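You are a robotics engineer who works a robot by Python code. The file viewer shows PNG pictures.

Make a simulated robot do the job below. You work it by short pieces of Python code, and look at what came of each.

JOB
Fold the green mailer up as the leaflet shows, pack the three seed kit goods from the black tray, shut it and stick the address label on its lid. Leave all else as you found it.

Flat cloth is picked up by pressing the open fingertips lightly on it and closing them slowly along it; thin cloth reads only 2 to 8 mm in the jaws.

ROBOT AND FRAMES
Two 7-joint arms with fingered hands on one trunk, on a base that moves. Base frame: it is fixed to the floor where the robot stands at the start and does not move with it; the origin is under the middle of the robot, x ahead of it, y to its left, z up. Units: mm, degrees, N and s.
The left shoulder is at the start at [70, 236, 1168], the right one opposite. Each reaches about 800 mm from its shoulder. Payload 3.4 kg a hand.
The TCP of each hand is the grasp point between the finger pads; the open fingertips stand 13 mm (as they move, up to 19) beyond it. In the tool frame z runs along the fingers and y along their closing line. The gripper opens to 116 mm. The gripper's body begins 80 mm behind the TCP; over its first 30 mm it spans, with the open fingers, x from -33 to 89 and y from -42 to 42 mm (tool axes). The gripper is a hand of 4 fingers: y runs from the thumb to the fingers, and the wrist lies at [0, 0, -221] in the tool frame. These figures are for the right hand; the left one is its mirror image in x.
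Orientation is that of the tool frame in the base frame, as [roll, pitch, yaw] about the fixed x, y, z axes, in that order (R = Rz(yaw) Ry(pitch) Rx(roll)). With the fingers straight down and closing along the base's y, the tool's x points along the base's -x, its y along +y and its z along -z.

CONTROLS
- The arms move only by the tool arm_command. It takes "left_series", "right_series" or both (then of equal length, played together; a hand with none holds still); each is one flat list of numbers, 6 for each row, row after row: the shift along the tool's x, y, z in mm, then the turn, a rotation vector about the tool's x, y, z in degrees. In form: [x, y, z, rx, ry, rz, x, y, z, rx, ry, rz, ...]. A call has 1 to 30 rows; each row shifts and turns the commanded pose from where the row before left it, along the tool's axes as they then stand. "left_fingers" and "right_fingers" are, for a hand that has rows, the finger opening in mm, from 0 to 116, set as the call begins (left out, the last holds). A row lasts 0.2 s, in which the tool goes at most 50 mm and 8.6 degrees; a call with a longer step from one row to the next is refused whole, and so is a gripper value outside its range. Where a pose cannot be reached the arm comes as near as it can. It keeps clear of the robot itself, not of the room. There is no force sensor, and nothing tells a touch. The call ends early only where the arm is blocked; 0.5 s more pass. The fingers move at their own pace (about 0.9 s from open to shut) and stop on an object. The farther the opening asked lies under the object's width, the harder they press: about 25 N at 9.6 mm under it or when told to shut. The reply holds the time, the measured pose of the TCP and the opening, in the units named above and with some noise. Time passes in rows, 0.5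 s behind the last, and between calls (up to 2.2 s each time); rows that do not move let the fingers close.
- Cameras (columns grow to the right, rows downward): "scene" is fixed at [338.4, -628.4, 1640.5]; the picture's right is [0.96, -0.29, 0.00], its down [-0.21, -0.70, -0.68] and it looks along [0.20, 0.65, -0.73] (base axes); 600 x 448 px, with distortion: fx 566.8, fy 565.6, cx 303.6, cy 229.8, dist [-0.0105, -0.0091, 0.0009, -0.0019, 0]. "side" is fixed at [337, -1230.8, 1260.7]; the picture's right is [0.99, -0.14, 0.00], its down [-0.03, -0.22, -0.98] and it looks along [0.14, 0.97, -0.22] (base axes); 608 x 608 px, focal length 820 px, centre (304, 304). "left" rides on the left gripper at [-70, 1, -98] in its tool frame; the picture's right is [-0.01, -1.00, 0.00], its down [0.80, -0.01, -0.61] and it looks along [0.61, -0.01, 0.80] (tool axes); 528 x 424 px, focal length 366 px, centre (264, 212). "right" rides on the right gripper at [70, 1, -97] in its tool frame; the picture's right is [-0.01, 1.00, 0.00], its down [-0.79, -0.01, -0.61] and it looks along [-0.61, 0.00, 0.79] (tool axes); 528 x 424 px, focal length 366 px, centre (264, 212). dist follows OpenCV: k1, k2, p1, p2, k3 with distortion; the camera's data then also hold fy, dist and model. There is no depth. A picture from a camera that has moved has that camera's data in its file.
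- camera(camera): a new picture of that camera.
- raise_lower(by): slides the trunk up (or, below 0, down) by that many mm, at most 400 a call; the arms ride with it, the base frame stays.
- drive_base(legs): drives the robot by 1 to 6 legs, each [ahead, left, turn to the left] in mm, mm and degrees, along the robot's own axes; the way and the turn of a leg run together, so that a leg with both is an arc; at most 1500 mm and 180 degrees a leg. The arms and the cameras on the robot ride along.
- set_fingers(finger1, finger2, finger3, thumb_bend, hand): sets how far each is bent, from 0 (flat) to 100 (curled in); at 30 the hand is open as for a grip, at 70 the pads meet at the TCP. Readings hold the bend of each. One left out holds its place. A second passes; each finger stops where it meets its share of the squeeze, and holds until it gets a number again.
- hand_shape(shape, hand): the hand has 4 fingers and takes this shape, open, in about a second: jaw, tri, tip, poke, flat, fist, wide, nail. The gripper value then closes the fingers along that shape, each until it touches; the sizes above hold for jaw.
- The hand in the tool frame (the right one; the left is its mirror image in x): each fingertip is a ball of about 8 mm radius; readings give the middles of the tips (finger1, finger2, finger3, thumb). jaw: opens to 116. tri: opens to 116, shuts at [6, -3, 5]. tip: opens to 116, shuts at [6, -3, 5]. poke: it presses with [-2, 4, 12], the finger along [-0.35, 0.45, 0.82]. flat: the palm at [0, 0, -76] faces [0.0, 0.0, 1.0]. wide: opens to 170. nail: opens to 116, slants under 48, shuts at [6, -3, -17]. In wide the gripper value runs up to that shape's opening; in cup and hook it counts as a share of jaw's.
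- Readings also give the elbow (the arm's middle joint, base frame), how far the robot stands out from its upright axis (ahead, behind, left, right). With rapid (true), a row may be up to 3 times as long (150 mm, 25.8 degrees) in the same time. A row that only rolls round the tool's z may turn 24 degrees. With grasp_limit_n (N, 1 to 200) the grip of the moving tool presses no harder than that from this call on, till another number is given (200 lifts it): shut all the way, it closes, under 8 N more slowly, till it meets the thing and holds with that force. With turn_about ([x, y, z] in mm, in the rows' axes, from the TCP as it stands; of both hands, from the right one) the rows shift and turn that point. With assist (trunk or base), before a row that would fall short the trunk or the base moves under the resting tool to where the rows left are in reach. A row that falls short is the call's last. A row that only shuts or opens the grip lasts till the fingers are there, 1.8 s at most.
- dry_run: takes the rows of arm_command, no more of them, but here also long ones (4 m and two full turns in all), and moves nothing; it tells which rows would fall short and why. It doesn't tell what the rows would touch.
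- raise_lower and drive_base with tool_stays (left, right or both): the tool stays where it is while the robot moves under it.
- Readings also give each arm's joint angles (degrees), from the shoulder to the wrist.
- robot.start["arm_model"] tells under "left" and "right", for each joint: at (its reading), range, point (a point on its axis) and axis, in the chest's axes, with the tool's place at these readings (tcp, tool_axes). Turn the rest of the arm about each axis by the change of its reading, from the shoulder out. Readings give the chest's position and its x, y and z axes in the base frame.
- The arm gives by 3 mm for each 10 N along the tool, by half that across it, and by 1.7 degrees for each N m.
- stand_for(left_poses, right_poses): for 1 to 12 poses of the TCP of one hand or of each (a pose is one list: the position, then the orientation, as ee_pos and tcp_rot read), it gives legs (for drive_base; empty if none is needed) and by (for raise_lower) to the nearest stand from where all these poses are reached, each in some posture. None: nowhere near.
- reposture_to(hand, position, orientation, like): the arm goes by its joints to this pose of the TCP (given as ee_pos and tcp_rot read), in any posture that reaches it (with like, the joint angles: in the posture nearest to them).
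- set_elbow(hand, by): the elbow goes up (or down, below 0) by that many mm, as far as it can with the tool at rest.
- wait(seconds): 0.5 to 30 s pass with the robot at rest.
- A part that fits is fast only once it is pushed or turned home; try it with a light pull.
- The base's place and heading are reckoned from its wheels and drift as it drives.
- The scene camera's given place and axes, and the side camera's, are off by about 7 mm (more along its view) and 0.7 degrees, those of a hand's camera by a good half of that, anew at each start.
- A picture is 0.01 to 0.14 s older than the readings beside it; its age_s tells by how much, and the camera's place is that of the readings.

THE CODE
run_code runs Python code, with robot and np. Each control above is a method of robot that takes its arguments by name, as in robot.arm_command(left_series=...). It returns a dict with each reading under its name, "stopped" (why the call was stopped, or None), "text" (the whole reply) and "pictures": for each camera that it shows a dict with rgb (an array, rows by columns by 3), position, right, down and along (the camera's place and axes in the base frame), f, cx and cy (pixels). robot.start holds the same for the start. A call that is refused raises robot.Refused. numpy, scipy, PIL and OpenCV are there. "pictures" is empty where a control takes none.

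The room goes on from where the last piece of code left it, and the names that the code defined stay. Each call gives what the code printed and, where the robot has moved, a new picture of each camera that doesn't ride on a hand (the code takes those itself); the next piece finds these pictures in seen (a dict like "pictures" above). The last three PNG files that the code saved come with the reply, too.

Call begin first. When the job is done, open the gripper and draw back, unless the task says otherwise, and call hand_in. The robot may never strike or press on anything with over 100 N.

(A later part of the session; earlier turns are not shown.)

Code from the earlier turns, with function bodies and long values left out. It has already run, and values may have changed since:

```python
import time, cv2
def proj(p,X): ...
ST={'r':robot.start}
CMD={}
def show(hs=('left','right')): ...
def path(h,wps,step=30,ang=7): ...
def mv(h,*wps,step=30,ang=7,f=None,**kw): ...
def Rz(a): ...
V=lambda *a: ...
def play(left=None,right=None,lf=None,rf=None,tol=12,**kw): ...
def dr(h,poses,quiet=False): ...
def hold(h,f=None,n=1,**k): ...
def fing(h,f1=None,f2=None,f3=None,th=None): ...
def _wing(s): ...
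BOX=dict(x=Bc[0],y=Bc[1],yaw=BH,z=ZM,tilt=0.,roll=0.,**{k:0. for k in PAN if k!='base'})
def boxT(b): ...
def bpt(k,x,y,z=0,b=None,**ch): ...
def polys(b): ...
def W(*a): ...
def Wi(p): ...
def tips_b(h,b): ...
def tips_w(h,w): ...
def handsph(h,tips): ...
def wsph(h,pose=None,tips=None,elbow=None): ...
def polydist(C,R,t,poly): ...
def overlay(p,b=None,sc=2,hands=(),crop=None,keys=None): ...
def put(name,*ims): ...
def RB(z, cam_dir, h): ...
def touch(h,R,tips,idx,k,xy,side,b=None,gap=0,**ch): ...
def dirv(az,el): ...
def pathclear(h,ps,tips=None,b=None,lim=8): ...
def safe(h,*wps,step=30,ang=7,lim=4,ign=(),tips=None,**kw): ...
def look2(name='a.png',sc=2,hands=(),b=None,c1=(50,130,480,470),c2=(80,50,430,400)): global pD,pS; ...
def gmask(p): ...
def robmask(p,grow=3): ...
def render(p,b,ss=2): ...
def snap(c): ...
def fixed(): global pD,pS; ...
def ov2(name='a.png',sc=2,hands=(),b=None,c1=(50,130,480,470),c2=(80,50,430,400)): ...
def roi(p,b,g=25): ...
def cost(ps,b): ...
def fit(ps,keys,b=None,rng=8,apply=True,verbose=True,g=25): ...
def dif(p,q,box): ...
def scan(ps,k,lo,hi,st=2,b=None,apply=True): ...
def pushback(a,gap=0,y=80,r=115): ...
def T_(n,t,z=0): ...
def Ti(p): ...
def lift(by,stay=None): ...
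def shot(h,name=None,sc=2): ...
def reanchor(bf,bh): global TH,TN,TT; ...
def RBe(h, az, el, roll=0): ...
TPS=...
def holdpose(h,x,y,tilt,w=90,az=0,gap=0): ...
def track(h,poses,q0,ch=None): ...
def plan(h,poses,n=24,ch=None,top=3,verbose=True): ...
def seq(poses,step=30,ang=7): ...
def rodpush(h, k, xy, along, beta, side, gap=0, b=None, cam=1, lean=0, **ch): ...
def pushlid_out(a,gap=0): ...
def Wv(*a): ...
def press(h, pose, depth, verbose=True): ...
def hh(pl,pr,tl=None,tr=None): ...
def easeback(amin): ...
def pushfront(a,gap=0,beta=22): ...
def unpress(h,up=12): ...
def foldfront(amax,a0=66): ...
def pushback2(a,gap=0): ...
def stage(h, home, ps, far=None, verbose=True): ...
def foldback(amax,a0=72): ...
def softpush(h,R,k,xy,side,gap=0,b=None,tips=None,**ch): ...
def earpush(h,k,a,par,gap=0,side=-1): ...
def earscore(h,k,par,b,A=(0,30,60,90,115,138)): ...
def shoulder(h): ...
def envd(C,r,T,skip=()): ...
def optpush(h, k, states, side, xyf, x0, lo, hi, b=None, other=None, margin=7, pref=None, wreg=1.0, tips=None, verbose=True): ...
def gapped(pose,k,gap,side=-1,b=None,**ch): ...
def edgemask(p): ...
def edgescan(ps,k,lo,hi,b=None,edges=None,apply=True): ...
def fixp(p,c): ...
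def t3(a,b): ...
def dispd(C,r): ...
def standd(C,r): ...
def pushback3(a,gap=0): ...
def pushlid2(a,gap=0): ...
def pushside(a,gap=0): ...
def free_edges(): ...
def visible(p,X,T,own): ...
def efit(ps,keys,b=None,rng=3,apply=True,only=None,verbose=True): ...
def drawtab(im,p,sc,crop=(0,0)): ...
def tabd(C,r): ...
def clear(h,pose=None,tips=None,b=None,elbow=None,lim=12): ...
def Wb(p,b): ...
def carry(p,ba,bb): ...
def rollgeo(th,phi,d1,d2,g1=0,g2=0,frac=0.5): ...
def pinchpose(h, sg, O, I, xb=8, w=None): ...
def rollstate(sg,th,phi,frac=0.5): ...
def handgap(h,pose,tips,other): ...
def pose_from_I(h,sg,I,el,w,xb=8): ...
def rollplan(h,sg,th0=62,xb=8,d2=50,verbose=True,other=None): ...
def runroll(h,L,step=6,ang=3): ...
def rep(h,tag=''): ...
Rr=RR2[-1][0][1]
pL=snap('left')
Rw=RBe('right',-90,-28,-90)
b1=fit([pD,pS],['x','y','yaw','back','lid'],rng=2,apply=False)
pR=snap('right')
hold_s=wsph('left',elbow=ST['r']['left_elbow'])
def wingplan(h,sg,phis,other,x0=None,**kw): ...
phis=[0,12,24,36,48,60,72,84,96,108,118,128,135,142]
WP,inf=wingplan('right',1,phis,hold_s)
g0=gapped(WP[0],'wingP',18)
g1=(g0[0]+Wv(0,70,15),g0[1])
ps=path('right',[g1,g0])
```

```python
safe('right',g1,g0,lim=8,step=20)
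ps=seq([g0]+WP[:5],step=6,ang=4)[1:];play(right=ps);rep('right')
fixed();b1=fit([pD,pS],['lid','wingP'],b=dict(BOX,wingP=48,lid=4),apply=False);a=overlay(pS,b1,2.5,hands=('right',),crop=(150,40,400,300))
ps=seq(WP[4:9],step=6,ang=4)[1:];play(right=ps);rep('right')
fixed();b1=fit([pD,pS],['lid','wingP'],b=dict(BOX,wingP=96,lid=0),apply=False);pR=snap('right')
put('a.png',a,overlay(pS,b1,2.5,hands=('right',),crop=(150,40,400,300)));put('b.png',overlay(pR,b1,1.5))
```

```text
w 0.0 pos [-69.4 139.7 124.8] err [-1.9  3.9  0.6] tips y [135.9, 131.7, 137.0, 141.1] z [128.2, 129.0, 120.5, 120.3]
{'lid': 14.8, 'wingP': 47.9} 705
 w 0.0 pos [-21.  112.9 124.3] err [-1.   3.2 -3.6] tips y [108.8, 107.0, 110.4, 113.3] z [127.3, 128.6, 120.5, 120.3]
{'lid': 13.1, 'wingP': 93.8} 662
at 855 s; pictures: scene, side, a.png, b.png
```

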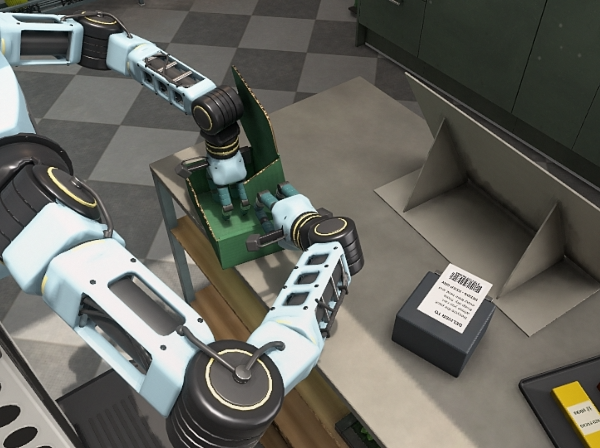

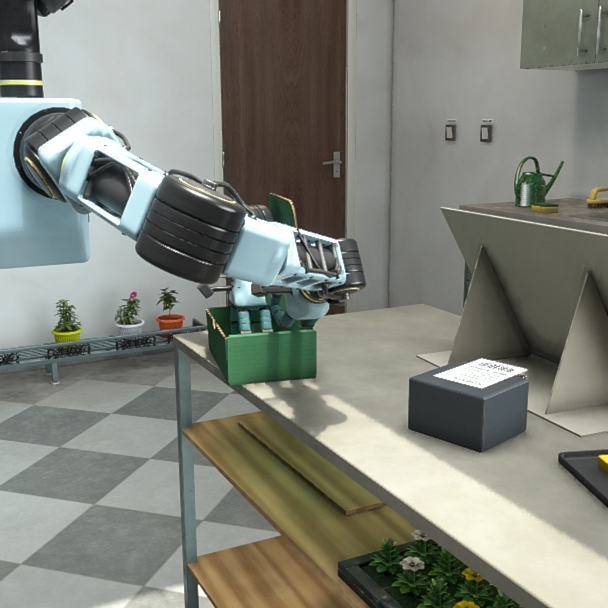

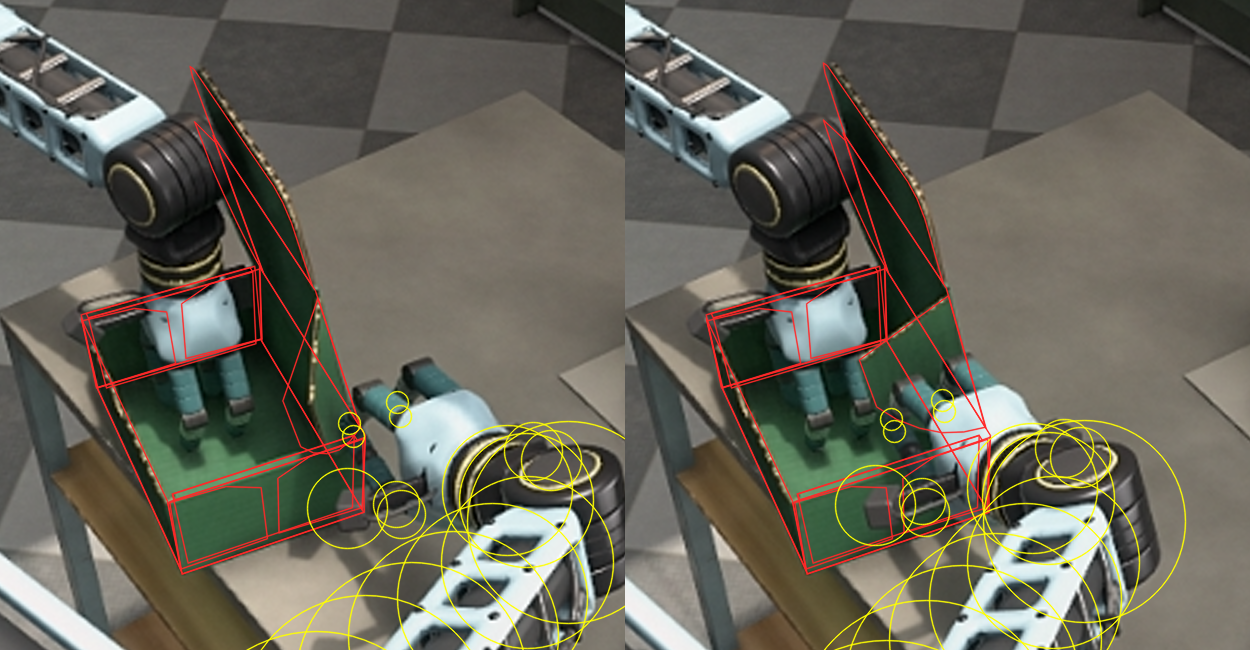

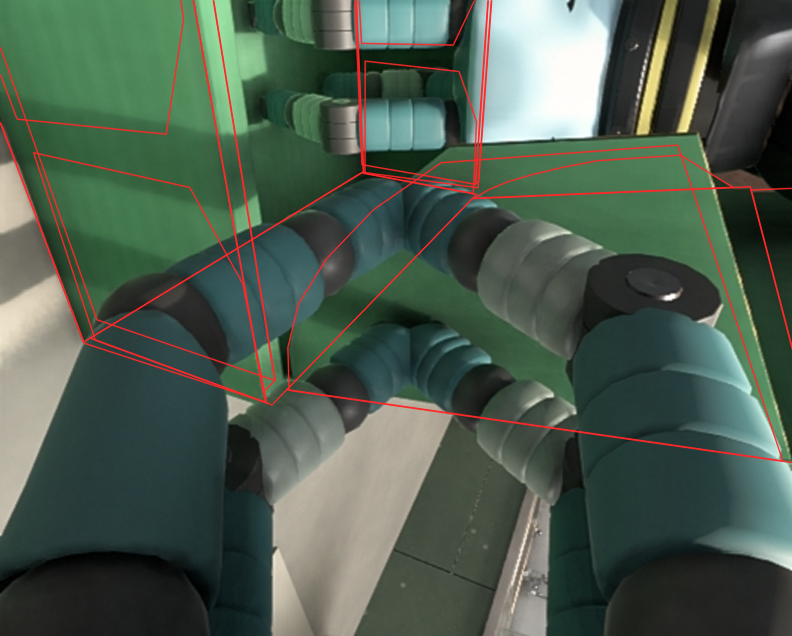

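```python
ps=seq(WP[8:13],step=5,ang=4)[1:];play(right=ps);rep('right')
fixed();b1=fit([pD,pS],['lid','wingP'],b=dict(BOX,wingP=135,lid=0),apply=False);a=overlay(pS,b1,2.5,hands=('right',),crop=(150,40,400,300))
pR=snap('right');c=overlay(pR,b1,1.5,keys=['lid','wingP'])
ps=seq(WP[8:13][::-1]+[(WP[8][0]+Wv(5,45,15),WP[8][1])],step=7,ang=4)[1:];play(right=ps)
fixed();b1=fit([pD,pS],['lid','wingP'],b=dict(BOX,wingP=90,lid=0),apply=False);pR=snap('right')
put('a.png',a,overlay(pS,b1,2.5,hands=('right',),crop=(150,40,400,300)));put('b.png',c,overlay(pR,b1,1.5,keys=['lid','wingP']))
```

```text
w 0.0 pos [-25.5  84.4 129.4] err [-0.5  4.8 -1.8] tips y [80.5, 78.3, 81.8, 84.9] z [132.4, 133.7, 125.6, 125.4]
{'lid': 0.7, 'wingP': 135.3} 790
{'lid': 1.9, 'wingP': 91.0} 724
at 860 s; pictures: scene, side, a.png, b.png
```

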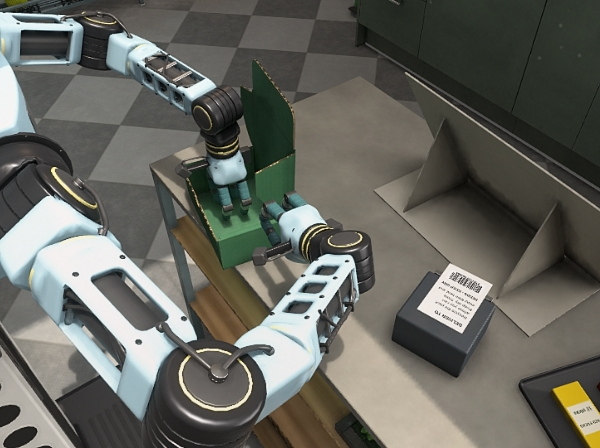

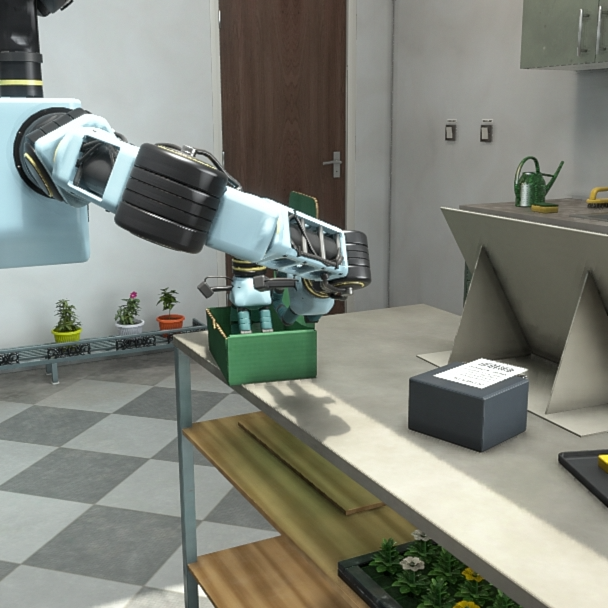

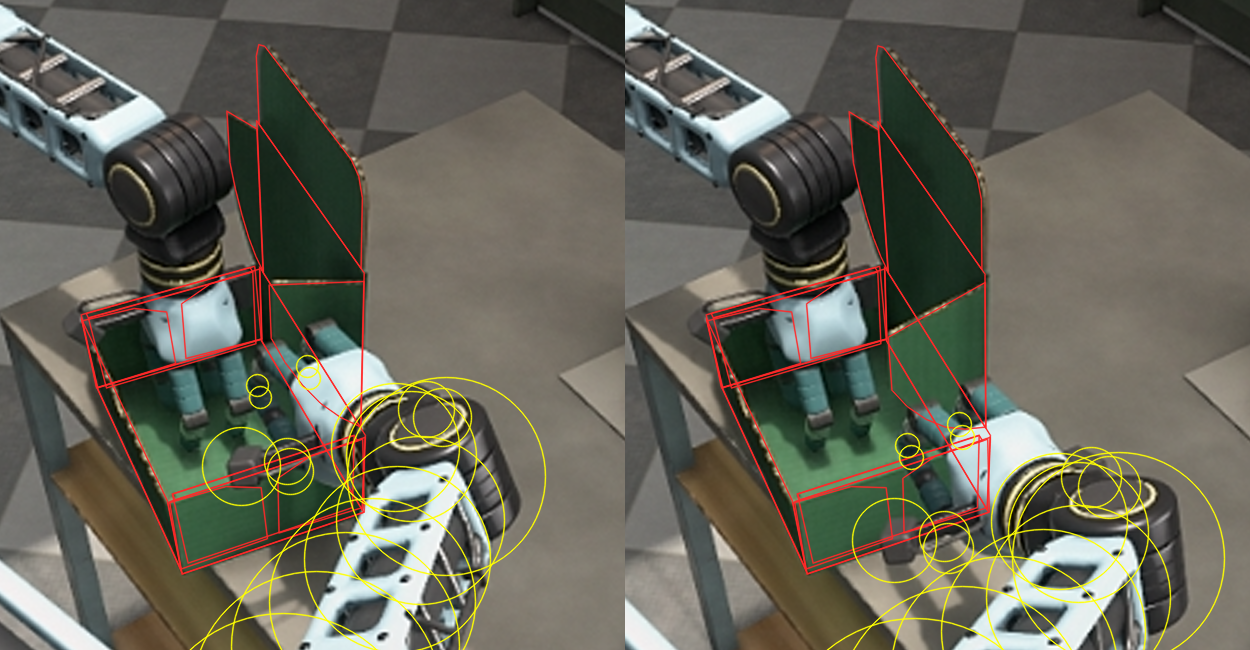

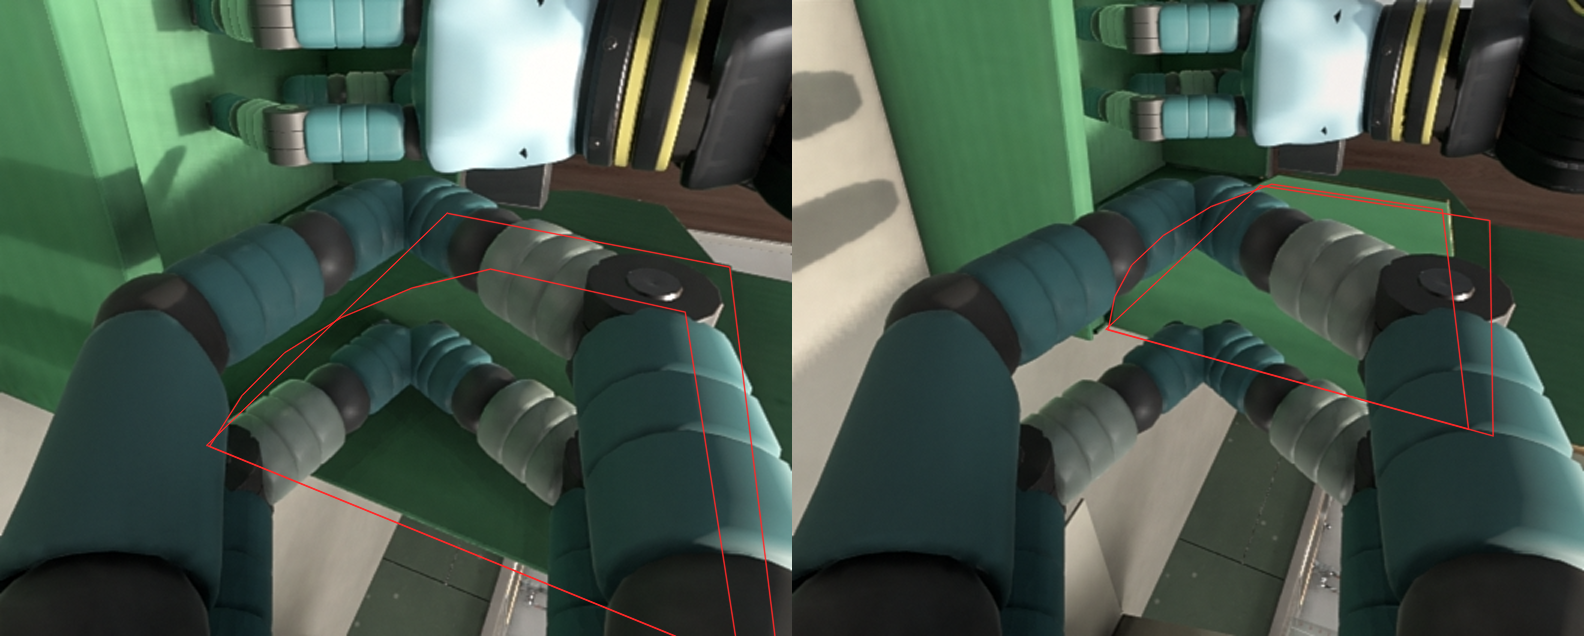

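```python
BOX.update(lid=1.9,wingP=91)
safe('right',(W(20,260,190),Rw),lim=8)
unpress('left',10)
Rdl=RB(V(0,0,-1),V(1,0,0),'left')
safe('left',(W(8,-30,110),Rdl),lim=0,ign=('base','table'),step=15)
safe('left',(W(60,-10,175),Rdl),lim=10);hold('left',116,3)
pL=snap('left');efit([pL],['x','y','yaw','front','back','wingP'],apply=False)
put('a.png',overlay(pL,None,1.5),overlay(pL,False,1.5))
Rv=RB(V(0,0,-1),V(0.35,-1,0),'left')
safe('left',(W(40,-10,175),Rv),lim=10);safe('left',(W(35,20,120),Rv),lim=6,step=15)
pL=snap('left');put('b.png',overlay(pL,False,2.5))
```

```text
{'x': 426.7, 'y': 142.1, 'yaw': -174.8, 'front': 92.3, 'back': 88.9, 'wingP': 92.4} 30.8 260
at 871 s; pictures: scene, side, a.png, b.png
```

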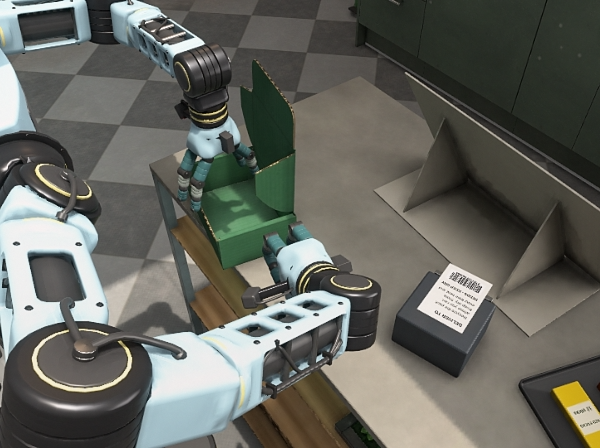

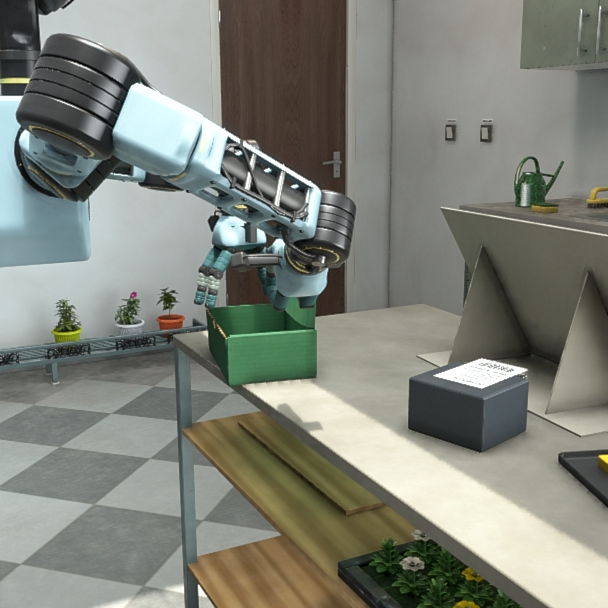

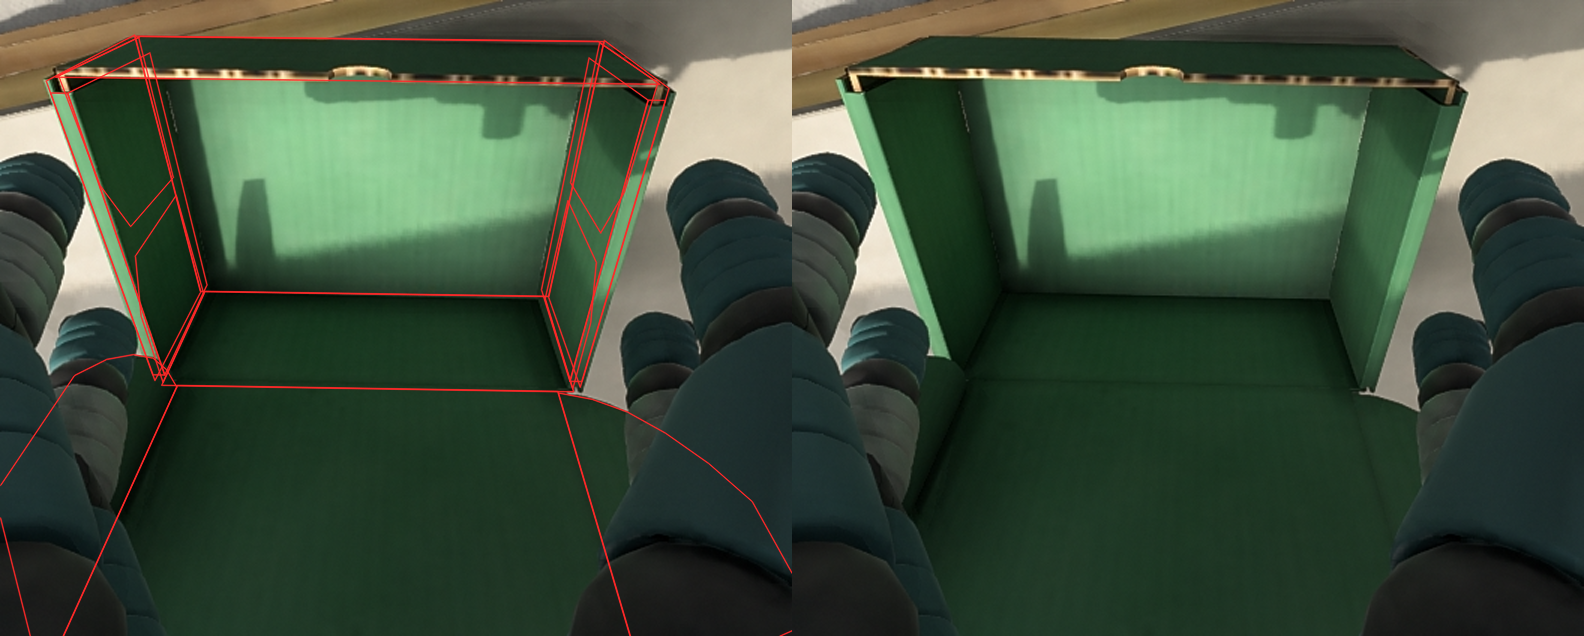

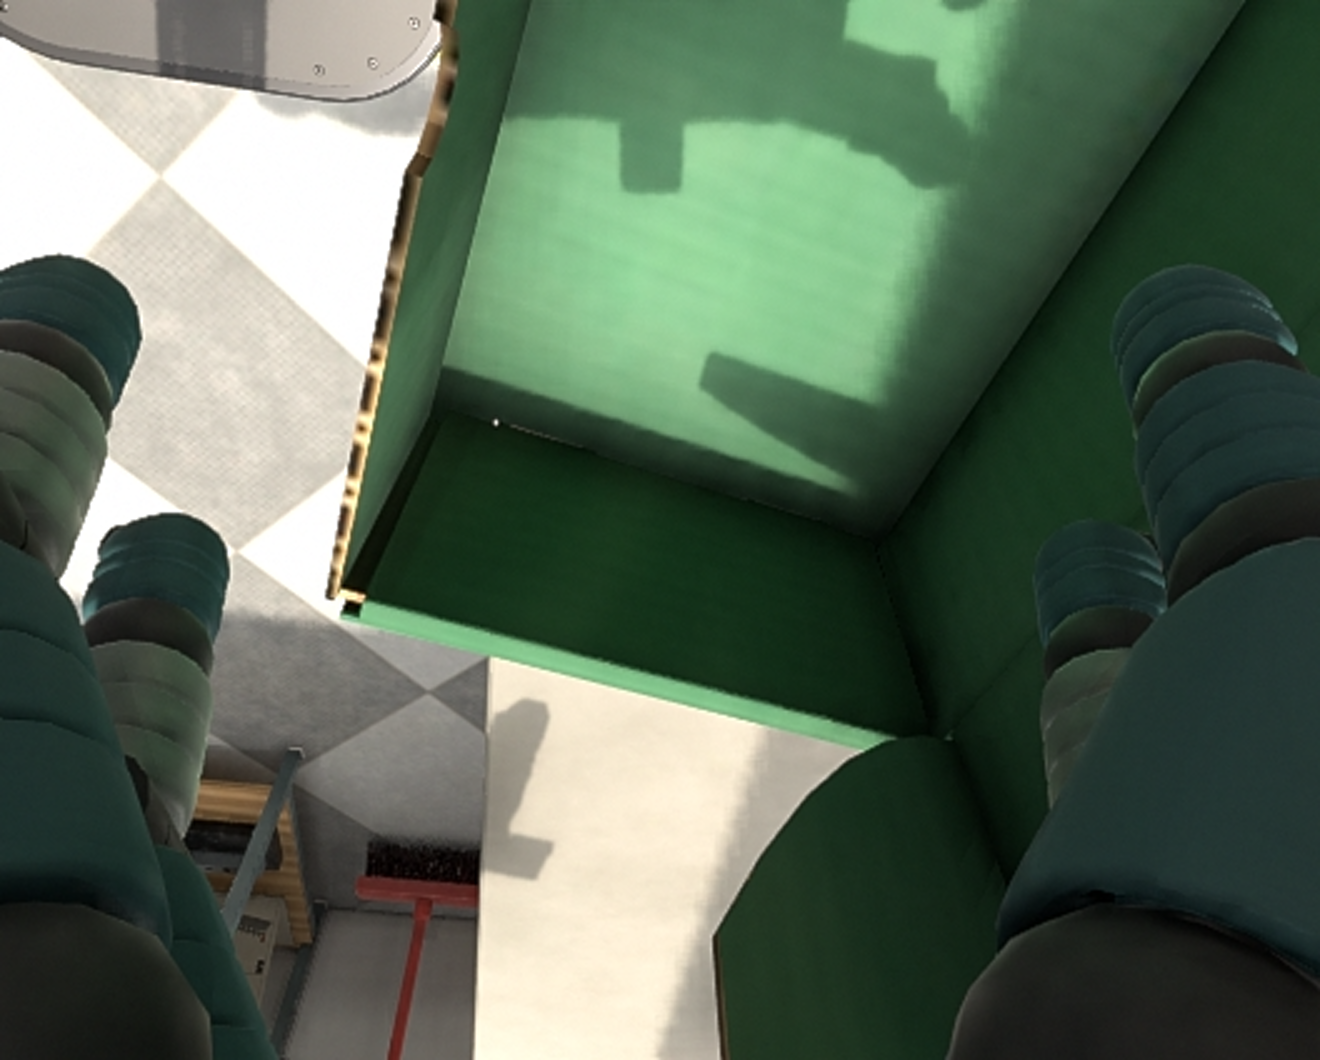

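```python
BOX.update(x=431.5,y=140,yaw=-174.3,front=90,back=88,lid=1.2,wingP=92)
safe('left',(W(50,-10,185),Rv),(W(70,-60,200),Rdl),lim=8);hold('left',0,2)
hpR=holdpose('right',0,28,0,w=40);hold_s=wsph('right',hpR,tips_w('right',40))
WM,inf=wingplan('left',-1,phis,hold_s,verbose=False)
g0=gapped(WM[0],'wingM',18);g1=(g0[0]+Wv(0,-70,15),g0[1]);g2=(W(10,-260,180),g0[1])
viaL=[(W(50,-190,200),RB(V(0,0.6,-1),V(1,0,0),'left')),g2]
ps=path('left',viaL+[g1,g0]);print(pathclear('left',ps,TPS['left'],lim=8));print(dr('left',ps+seq([g0]+WM)[1:]))
viaR=[(W(60,190,210),RB(V(0,-0.6,-1),V(1,0,0),'right')),(W(60,40,170),hpR[1]),(W(4,28,130),hpR[1]),(hpR[0]+V(0,0,6),hpR[1])]
ps=path('right',viaR,step=20);print(pathclear('right',ps,tips_w('right',40),lim=8));print(dr('right',ps))
```

```text
{}
True
{'wingP': (4.8, 'prox2+', 15), 'base': (6.7, 'tip0+', 22)}
right hand would fall short: row 6 (row 6: joint 4 at its end (1 is at the shoulder); short by 10.0 mm and 2.0 degrees; another posture of the arm reaches the last pose; with assist the robot looks for a place from which the rows are in reach)
False
at 880 s; pictures: scene, side
```

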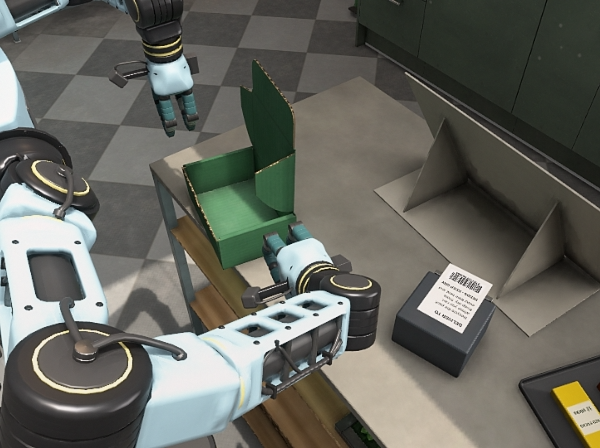

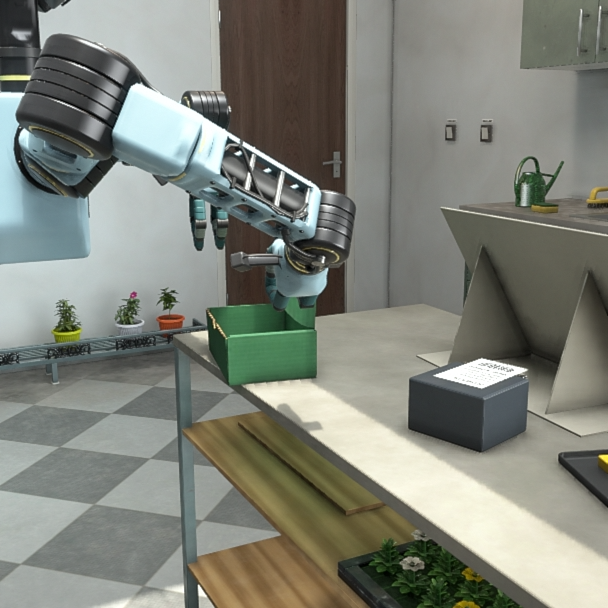

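```python
safe('left',*viaL,lim=8)
hpR=holdpose('right',0,24,0,w=40)
viaR=[(W(48,200,170),RB(V(0,-1,-0.7),V(1,0,0),'right')),(W(48,40,150),RB(V(0,-0.5,-1),V(1,0,0),'right')),(W(40,22,130),hpR[1]),(W(2,23,110),hpR[1]),(hpR[0]+V(0,0,6),hpR[1])]
ps=path('right',viaR,step=8);print(pathclear('right',ps,tips_w('right',40),lim=9));ok=dr('right',ps)
if ok:
    hold('right',40,2);safe('right',*viaR,lim=5,step=20);press('right',hpR,12)
    show(['right']);print(clear('right',elbow=ST['r']['right_elbow'],lim=40))
```

```text
{'base': (6.7, 'tip0+', 51), 'table': (8.7, 'tip0', 51)}
right press err [-2.  -0.8 11.3] tips [[27.0, 4.0], [24.0, 4.0], [-24.0, 4.0], [-28.0, 4.0]]
right pos [435.8 117.1 865. ] rot [ 180.     0.1 -174.3] err [ 1.9  1.  11.3] ang 0.1 w 40.8 J [ 62.  29. -84. 104.  64. -88.  -4.] elb [ 419. -186. 1113.]
{'base': (0.7, 'tip3+'), 'front': (19.6, 'cam-'), 'lid': (12.3, 'pod+'), 'tuck': (18.8, 'wrist+'), 'feP': (20.8, 'prox3+'), 'beP': (22.9, 'prox2+'), 'sideP': (23.5, 'prox3+'), 'spP': (25.4, 'prox3+'), 'inP': (17.5, 'prox3-'), 'wingP': (9.2, 'fore-'), 'table': (2.7, 'tip3')}
at 892 s; pictures: scene, side
```

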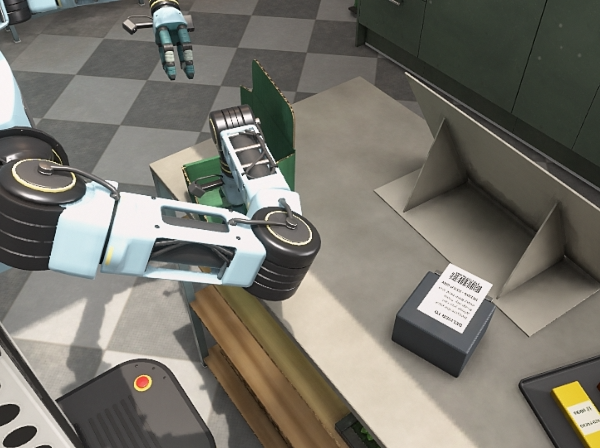

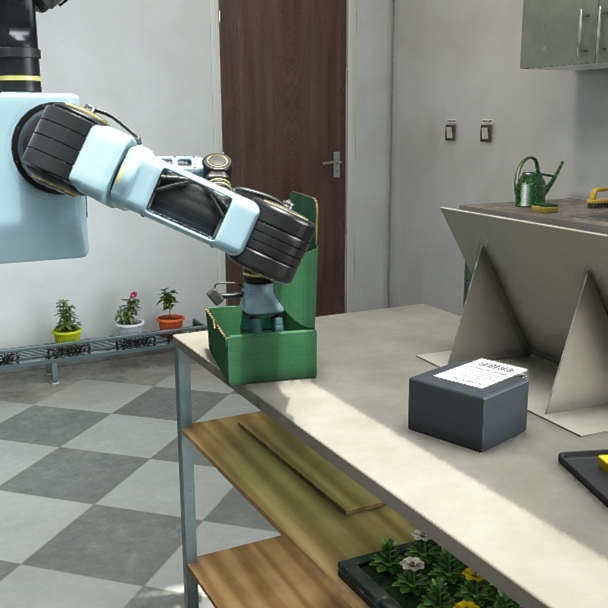

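```python
safe('left',g1,g0,lim=8,step=20)
ps=seq([g0]+WM[:9],step=6,ang=4)[1:];play(left=ps);rep('left')
pL=snap('left');c0=overlay(pL,dict(BOX,wingM=93,lid=10),1.5,keys=['lid','wingM'])
ps=seq(WM[8:13],step=5,ang=4)[1:];play(left=ps);rep('left')
pL=snap('left');c=overlay(pL,dict(BOX,wingM=135,lid=0),1.5,keys=['lid','wingM'])
put('a.png',c0,c)
ps=seq(WM[8:13][::-1]+[(WM[8][0]+Wv(5,-45,15),WM[8][1])],step=7,ang=4)[1:];play(left=ps)
BOX['wingM']=91
fixed();b1=fit([pD,pS],['lid','wingM'],apply=False);pL=snap('left')
put('b.png',overlay(pL,b1,1.5,keys=['lid','wingM']),overlay(pS,b1,2.5,crop=(150,40,400,300)))
```

```text
w 0.0 pos [ -16.4 -113.2  133.8] err [ 1.6 -3.4  6.7] tips y [-107.5, -106.0, -110.7, -113.5] z [139.0, 134.7, 127.2, 130.9]
 w 0.0 pos [-19.9 -83.2 136.6] err [ 3.1 -3.5  6.4] tips y [-77.7, -76.0, -80.5, -83.4] z [141.7, 137.9, 130.3, 133.4]
{'lid': 2.5, 'wingM': 90.9} 484
at 906 s; pictures: scene, side, a.png, b.png
```

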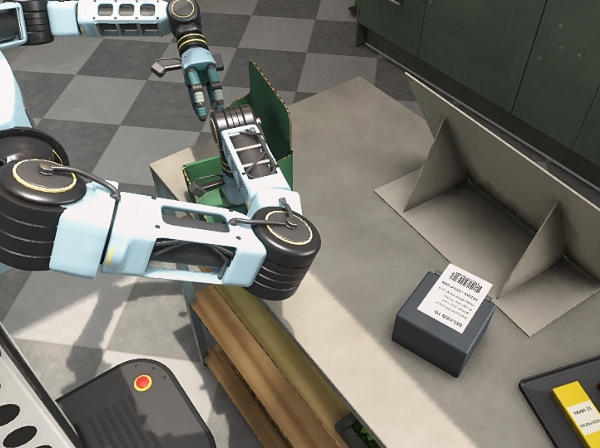

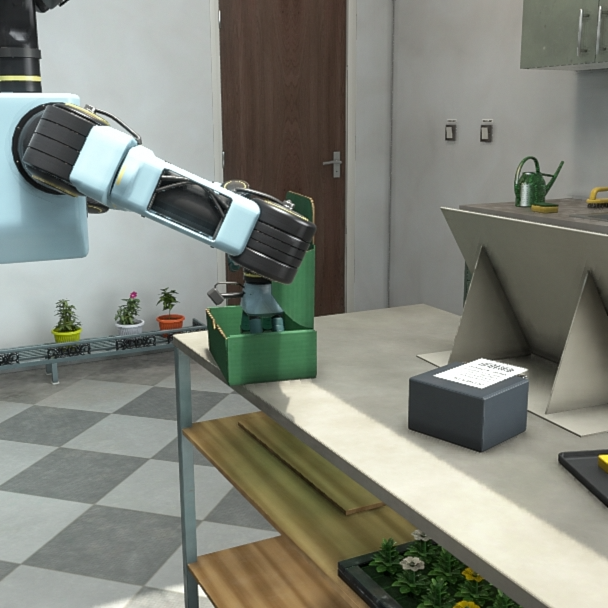

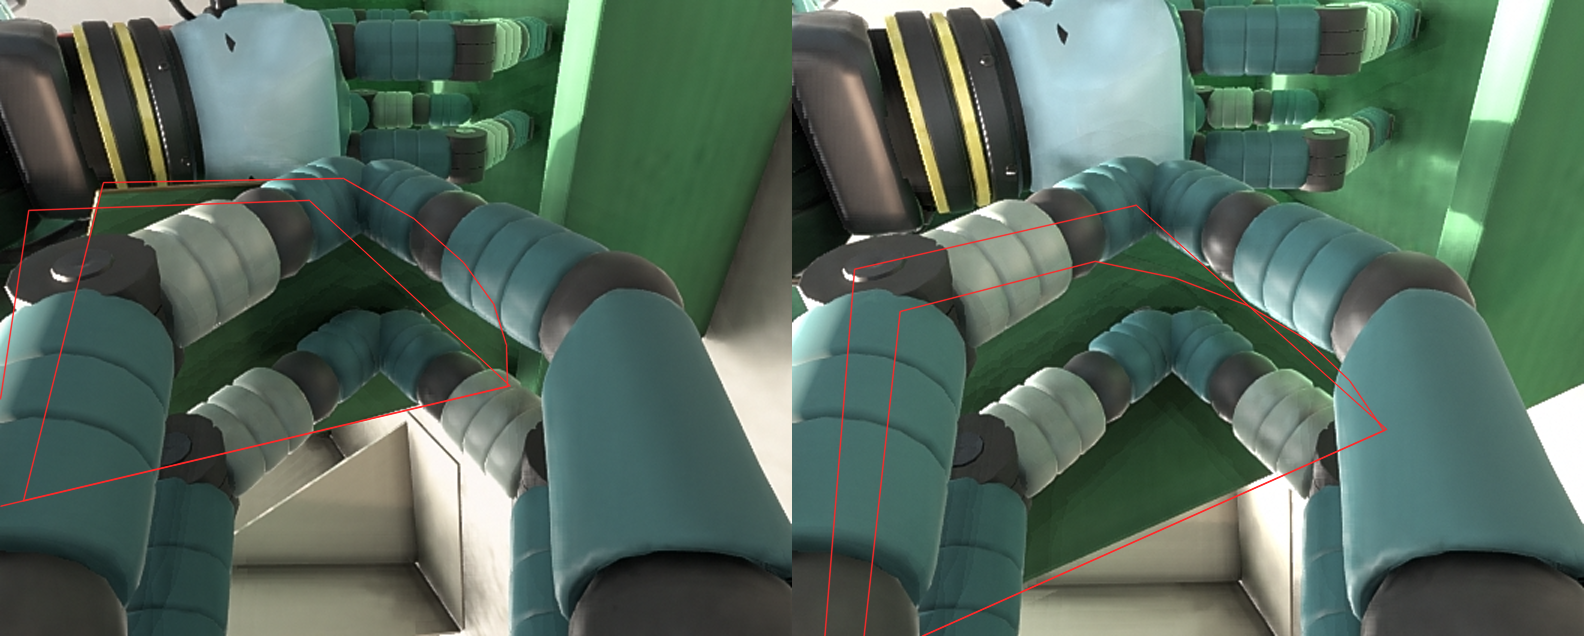

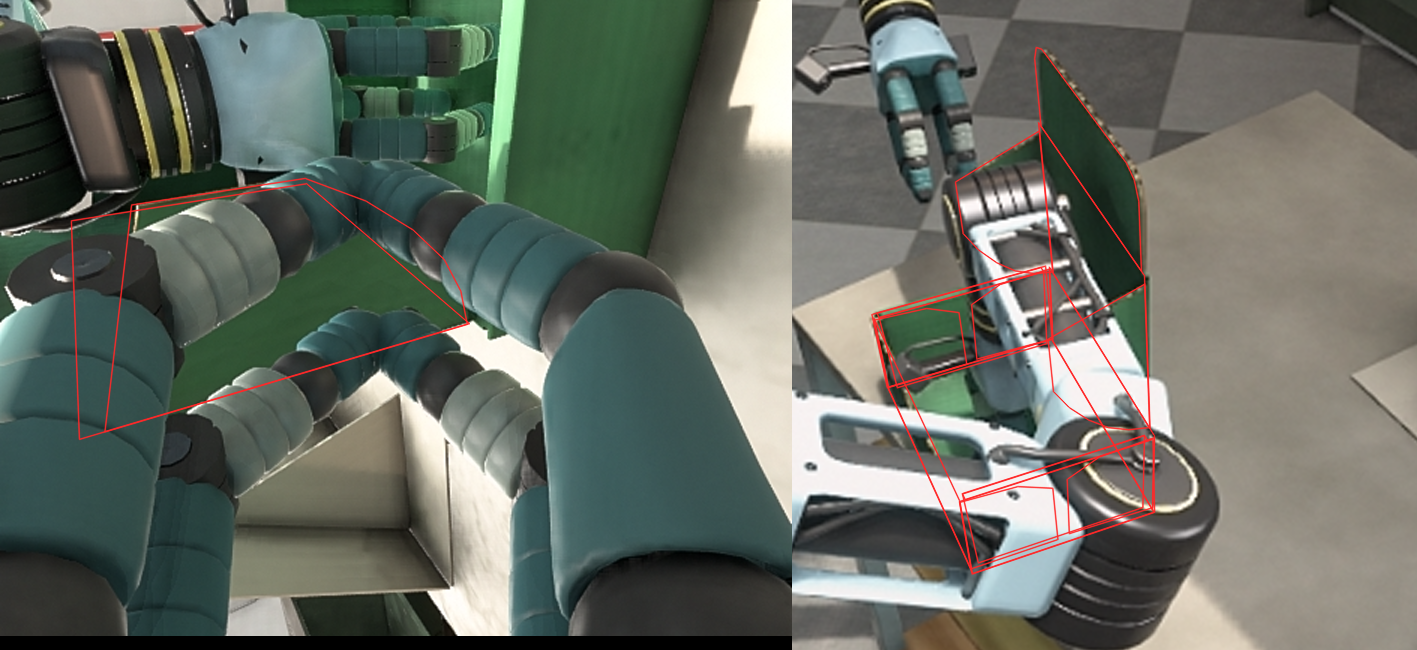

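```python
BOX.update(lid=2.4,wingM=91)
safe('left',(W(20,-270,190),g2[1]),lim=8)
unpress('right',10)
safe('right',(W(10,22,110),hpR[1]),lim=0,ign=('base','table'),step=15)
safe('right',(W(75,15,170),hpR[1]),lim=8);hold('right',116,3)
pR=snap('right');fixed();b1=efit([pR],['x','y','yaw','front','back','wingP','wingM'],apply=False)
b2=fit([pD,pS],['x','y','yaw','back','lid','wingP','wingM'],rng=2,apply=False)
put('a.png',overlay(pR,None,1.5),overlay(pS,None,2.5,crop=(150,40,400,300)))
print(Ti(W(0,0,0)),[Ti(W(a,b,0)).round() for a in(72,-72) for b in(108,-108)],T_(1,0,0)-T_(0,0,0))
```

```text
{'x': 425.3, 'y': 142.7, 'yaw': -174.3, 'front': 92.4, 'back': 90.8, 'wingP': 93.8, 'wingM': 90.2} 31.9 253
{'x': 433.6, 'y': 138.3, 'yaw': -174.1, 'back': 88.5, 'lid': 2.7, 'wingP': 92.6, 'wingM': 91.2} 413
[ 71.1 258.    0. ] [array([-21., 350.,   0.]), array([ 22., 138.,   0.]), array([120., 378.,   0.]), array([163., 167.,   0.])] [1.  0.3 0. ]
at 913 s; pictures: scene, side, a.png
```

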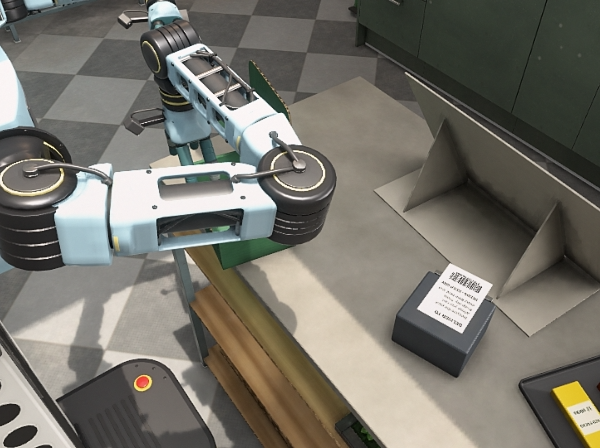

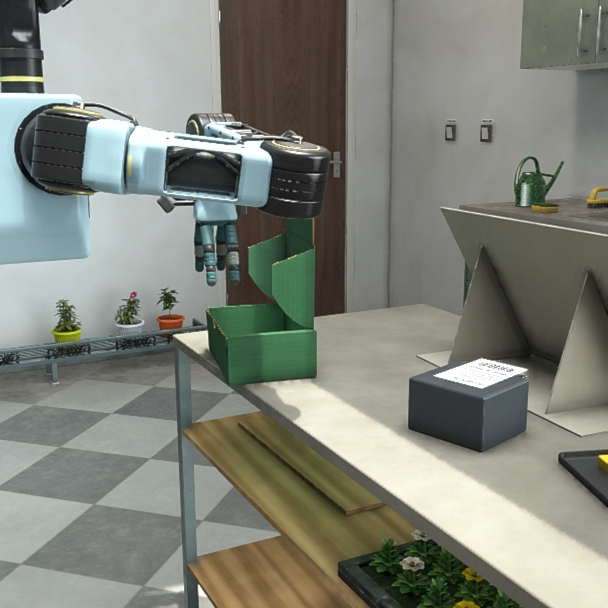

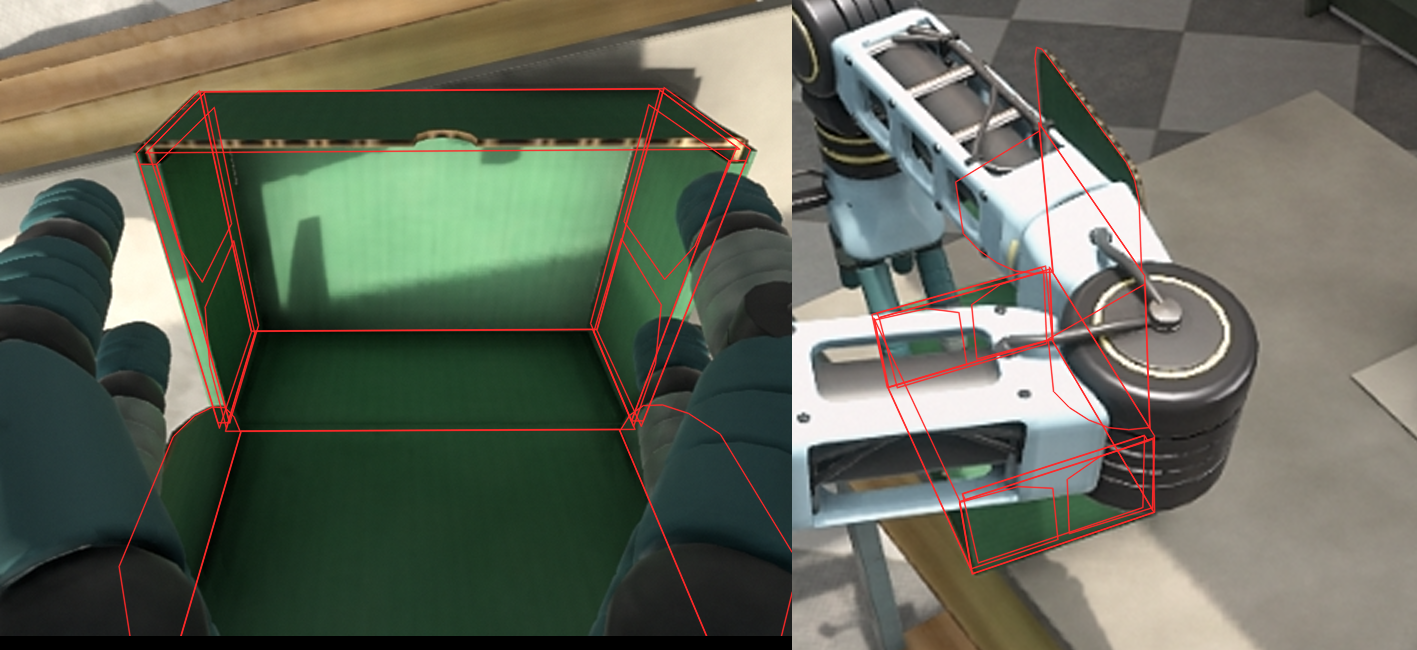

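```python
BOX.update(x=431.3,y=140,yaw=-174.2,front=88.5,back=89.5,lid=1.7,wingP=92.8,wingM=90.8)
Rf=RB(V(0,0,-1),V(0,1,0),'right')
hold('right',40,2)
gp=(W(73,0,50),Rf)
bT=dict(BOX,x=float(T_(108,300,0)[0]),y=float(T_(108,300,0)[1]),yaw=-162.5)
gT=carry(gp,BOX,bT)
ps=path('right',[(W(73,5,130),Rf),gp,gT]);print(dr('right',ps))
safe('right',(W(73,5,130),Rf),lim=8);safe('right',gp,lim=5,step=15)
hold('right',0,3);rep('right')
mv('right',(gT[0]+V(0,0,0.5),gT[1]),step=4,ang=1.2);hold('right',None,1)
BOX.update(bT);rep('right')
hold('right',44,3);mv('right',(CMD['right'][0]+V(0,0,85),None),step=15)
safe('right',(W(85,10,170),RB(V(0,0,-1),V(1,0,0),'right')),lim=8);hold('right',116,3)
pR=snap('right');fixed();b1=efit([pR],['x','y','yaw'],apply=False)
b2=fit([pD,pS],['x','y','yaw','lid'],rng=2,apply=False);print(bT['x'],bT['y'])
put('a.png',overlay(pR,None,1.5),overlay(pS,None,2.5,crop=(150,40,400,300)))
```

```text
True
 w 0.2 pos [72.3  2.5 48.5] err [-0.7  2.5 -1.5] tips y [21.2, -17.0, -16.0, 20.5] z [44.7, 44.5, 45.0, 44.7]
 w 0.2 pos [71.3  2.4 48.3] err [-1.7  2.4 -2.2] tips y [21.1, -17.1, -16.1, 20.4] z [44.5, 44.3, 44.8, 44.5]
{'x': 479.6, 'y': 109.7, 'yaw': -163.0} 31.0 255
{'x': 481.8, 'y': 109.5, 'yaw': -163.2, 'lid': 2.4} 406
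479.1741074903688 110.81252594732797
at 934 s; pictures: scene, side, a.png
```

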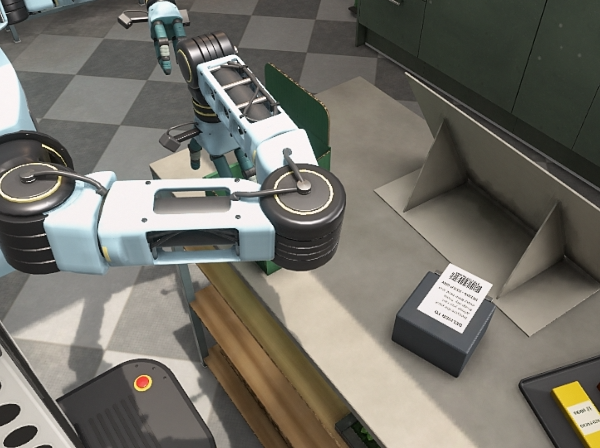

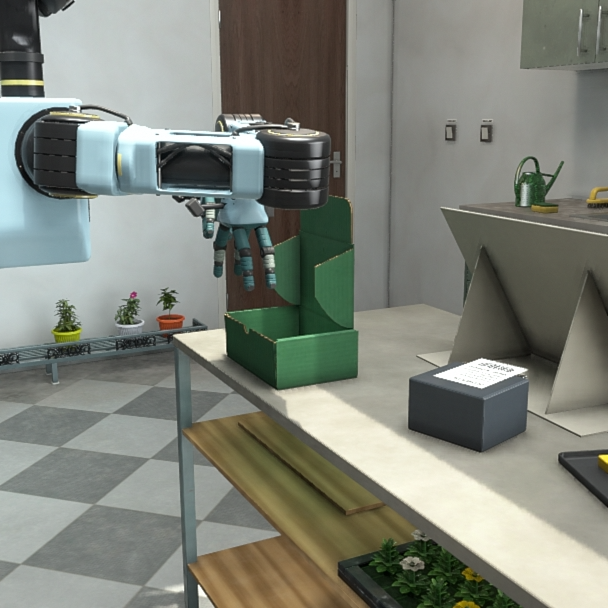

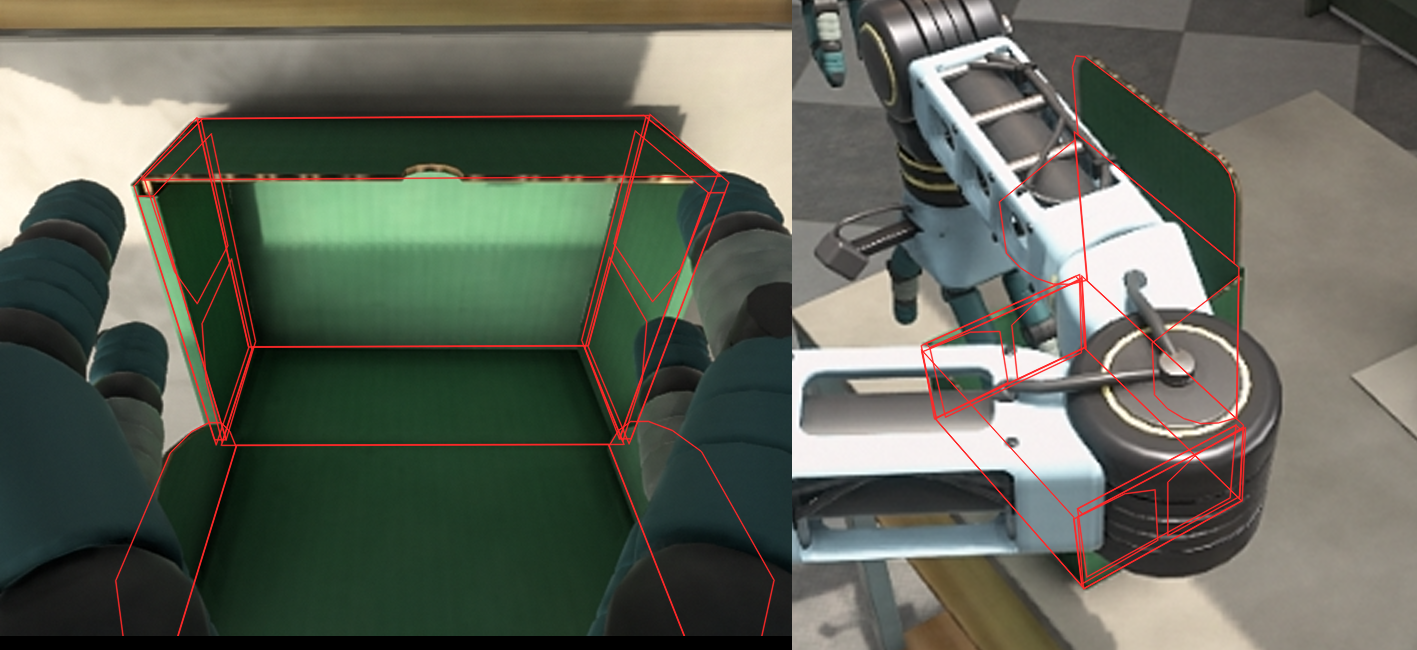

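```python
BOX.update(x=479.8,y=109.7,yaw=-163.0)
```

```text
at 934 s; pictures: none, as the robot has not moved
```

```python
hold('right',116,1)
R1=RB(V(0,0,-1),V(0.3,-1,0),'right')   # camera on the left side, looking right
p1=(W(130,200,260),R1)
ps=path('right',[(W(100,60,230),CMD['right'][1]),p1]);print(pathclear('right',ps,lim=15));ok=dr('right',ps);show(['right'])
if not ok:
    for d in [(110,130,240),(90,260,200),(60,330,220)]:
        print(d,dr('right',path('right',[(W(100,60,200),CMD['right'][1]),(W(*d),R1)])))
```

```text
{}
right pos [ 401.7   73.8 1018.3] rot [-179.6   -0.2 -162.6] err [ 0.6 -1.9 -2.7] ang 0.5 w 114.6 J [ 85.  39. -82. 124.  90. -97.  -5.] elb [ 433. -228. 1207.]
at 935 s; pictures: scene, side
```

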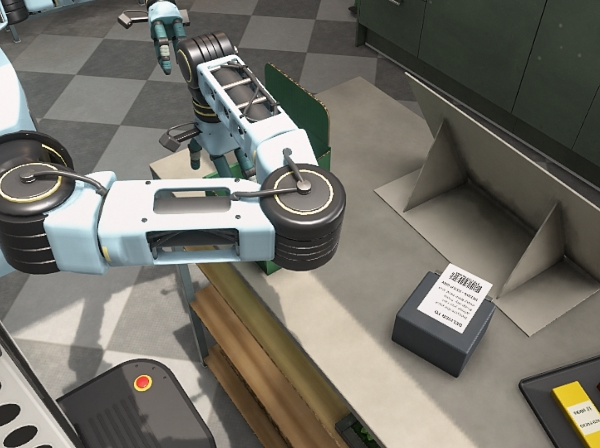

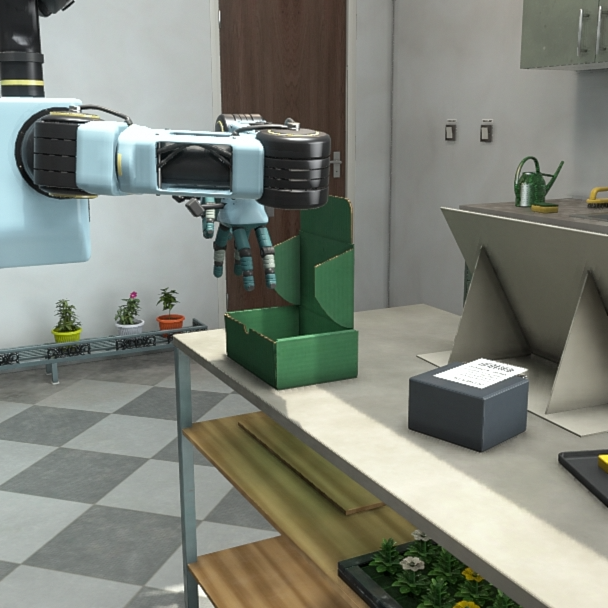

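```python
play(right=ps);show(['right'])
pR=snap('right');im=overlay(pR,False,2)
def mark(im,p,X,sc,txt='',col=(255,255,0)):
    if (X-p['position'])@p['along']<20: return
    u=((proj(p,np.array([X]))[0]+0.5)*sc-0.5).astype(int);cv2.circle(im,tuple(u.tolist()),3,col,-1);cv2.putText(im,txt,(int(u[0])+4,int(u[1])),cv2.FONT_HERSHEY_SIMPLEX,0.4,col,1)
for n in (-700,-350,-60):
    for t in (600,900,1200,1500): mark(im,pR,T_(n,t,-851),2,'%d,%d'%(n,t))
put('a.png',im)
```

```text
right pos [ 417.1 -120.6 1110.6] rot [180.    0.1 123.6] err [ 3.1 -1.  -0.4] ang 0.1 w 114.6 J [  92.   83.  -66.  136.  109. -107.   41.] elb [ 310. -392. 1236.]
at 938 s; pictures: scene, side, a.png
```

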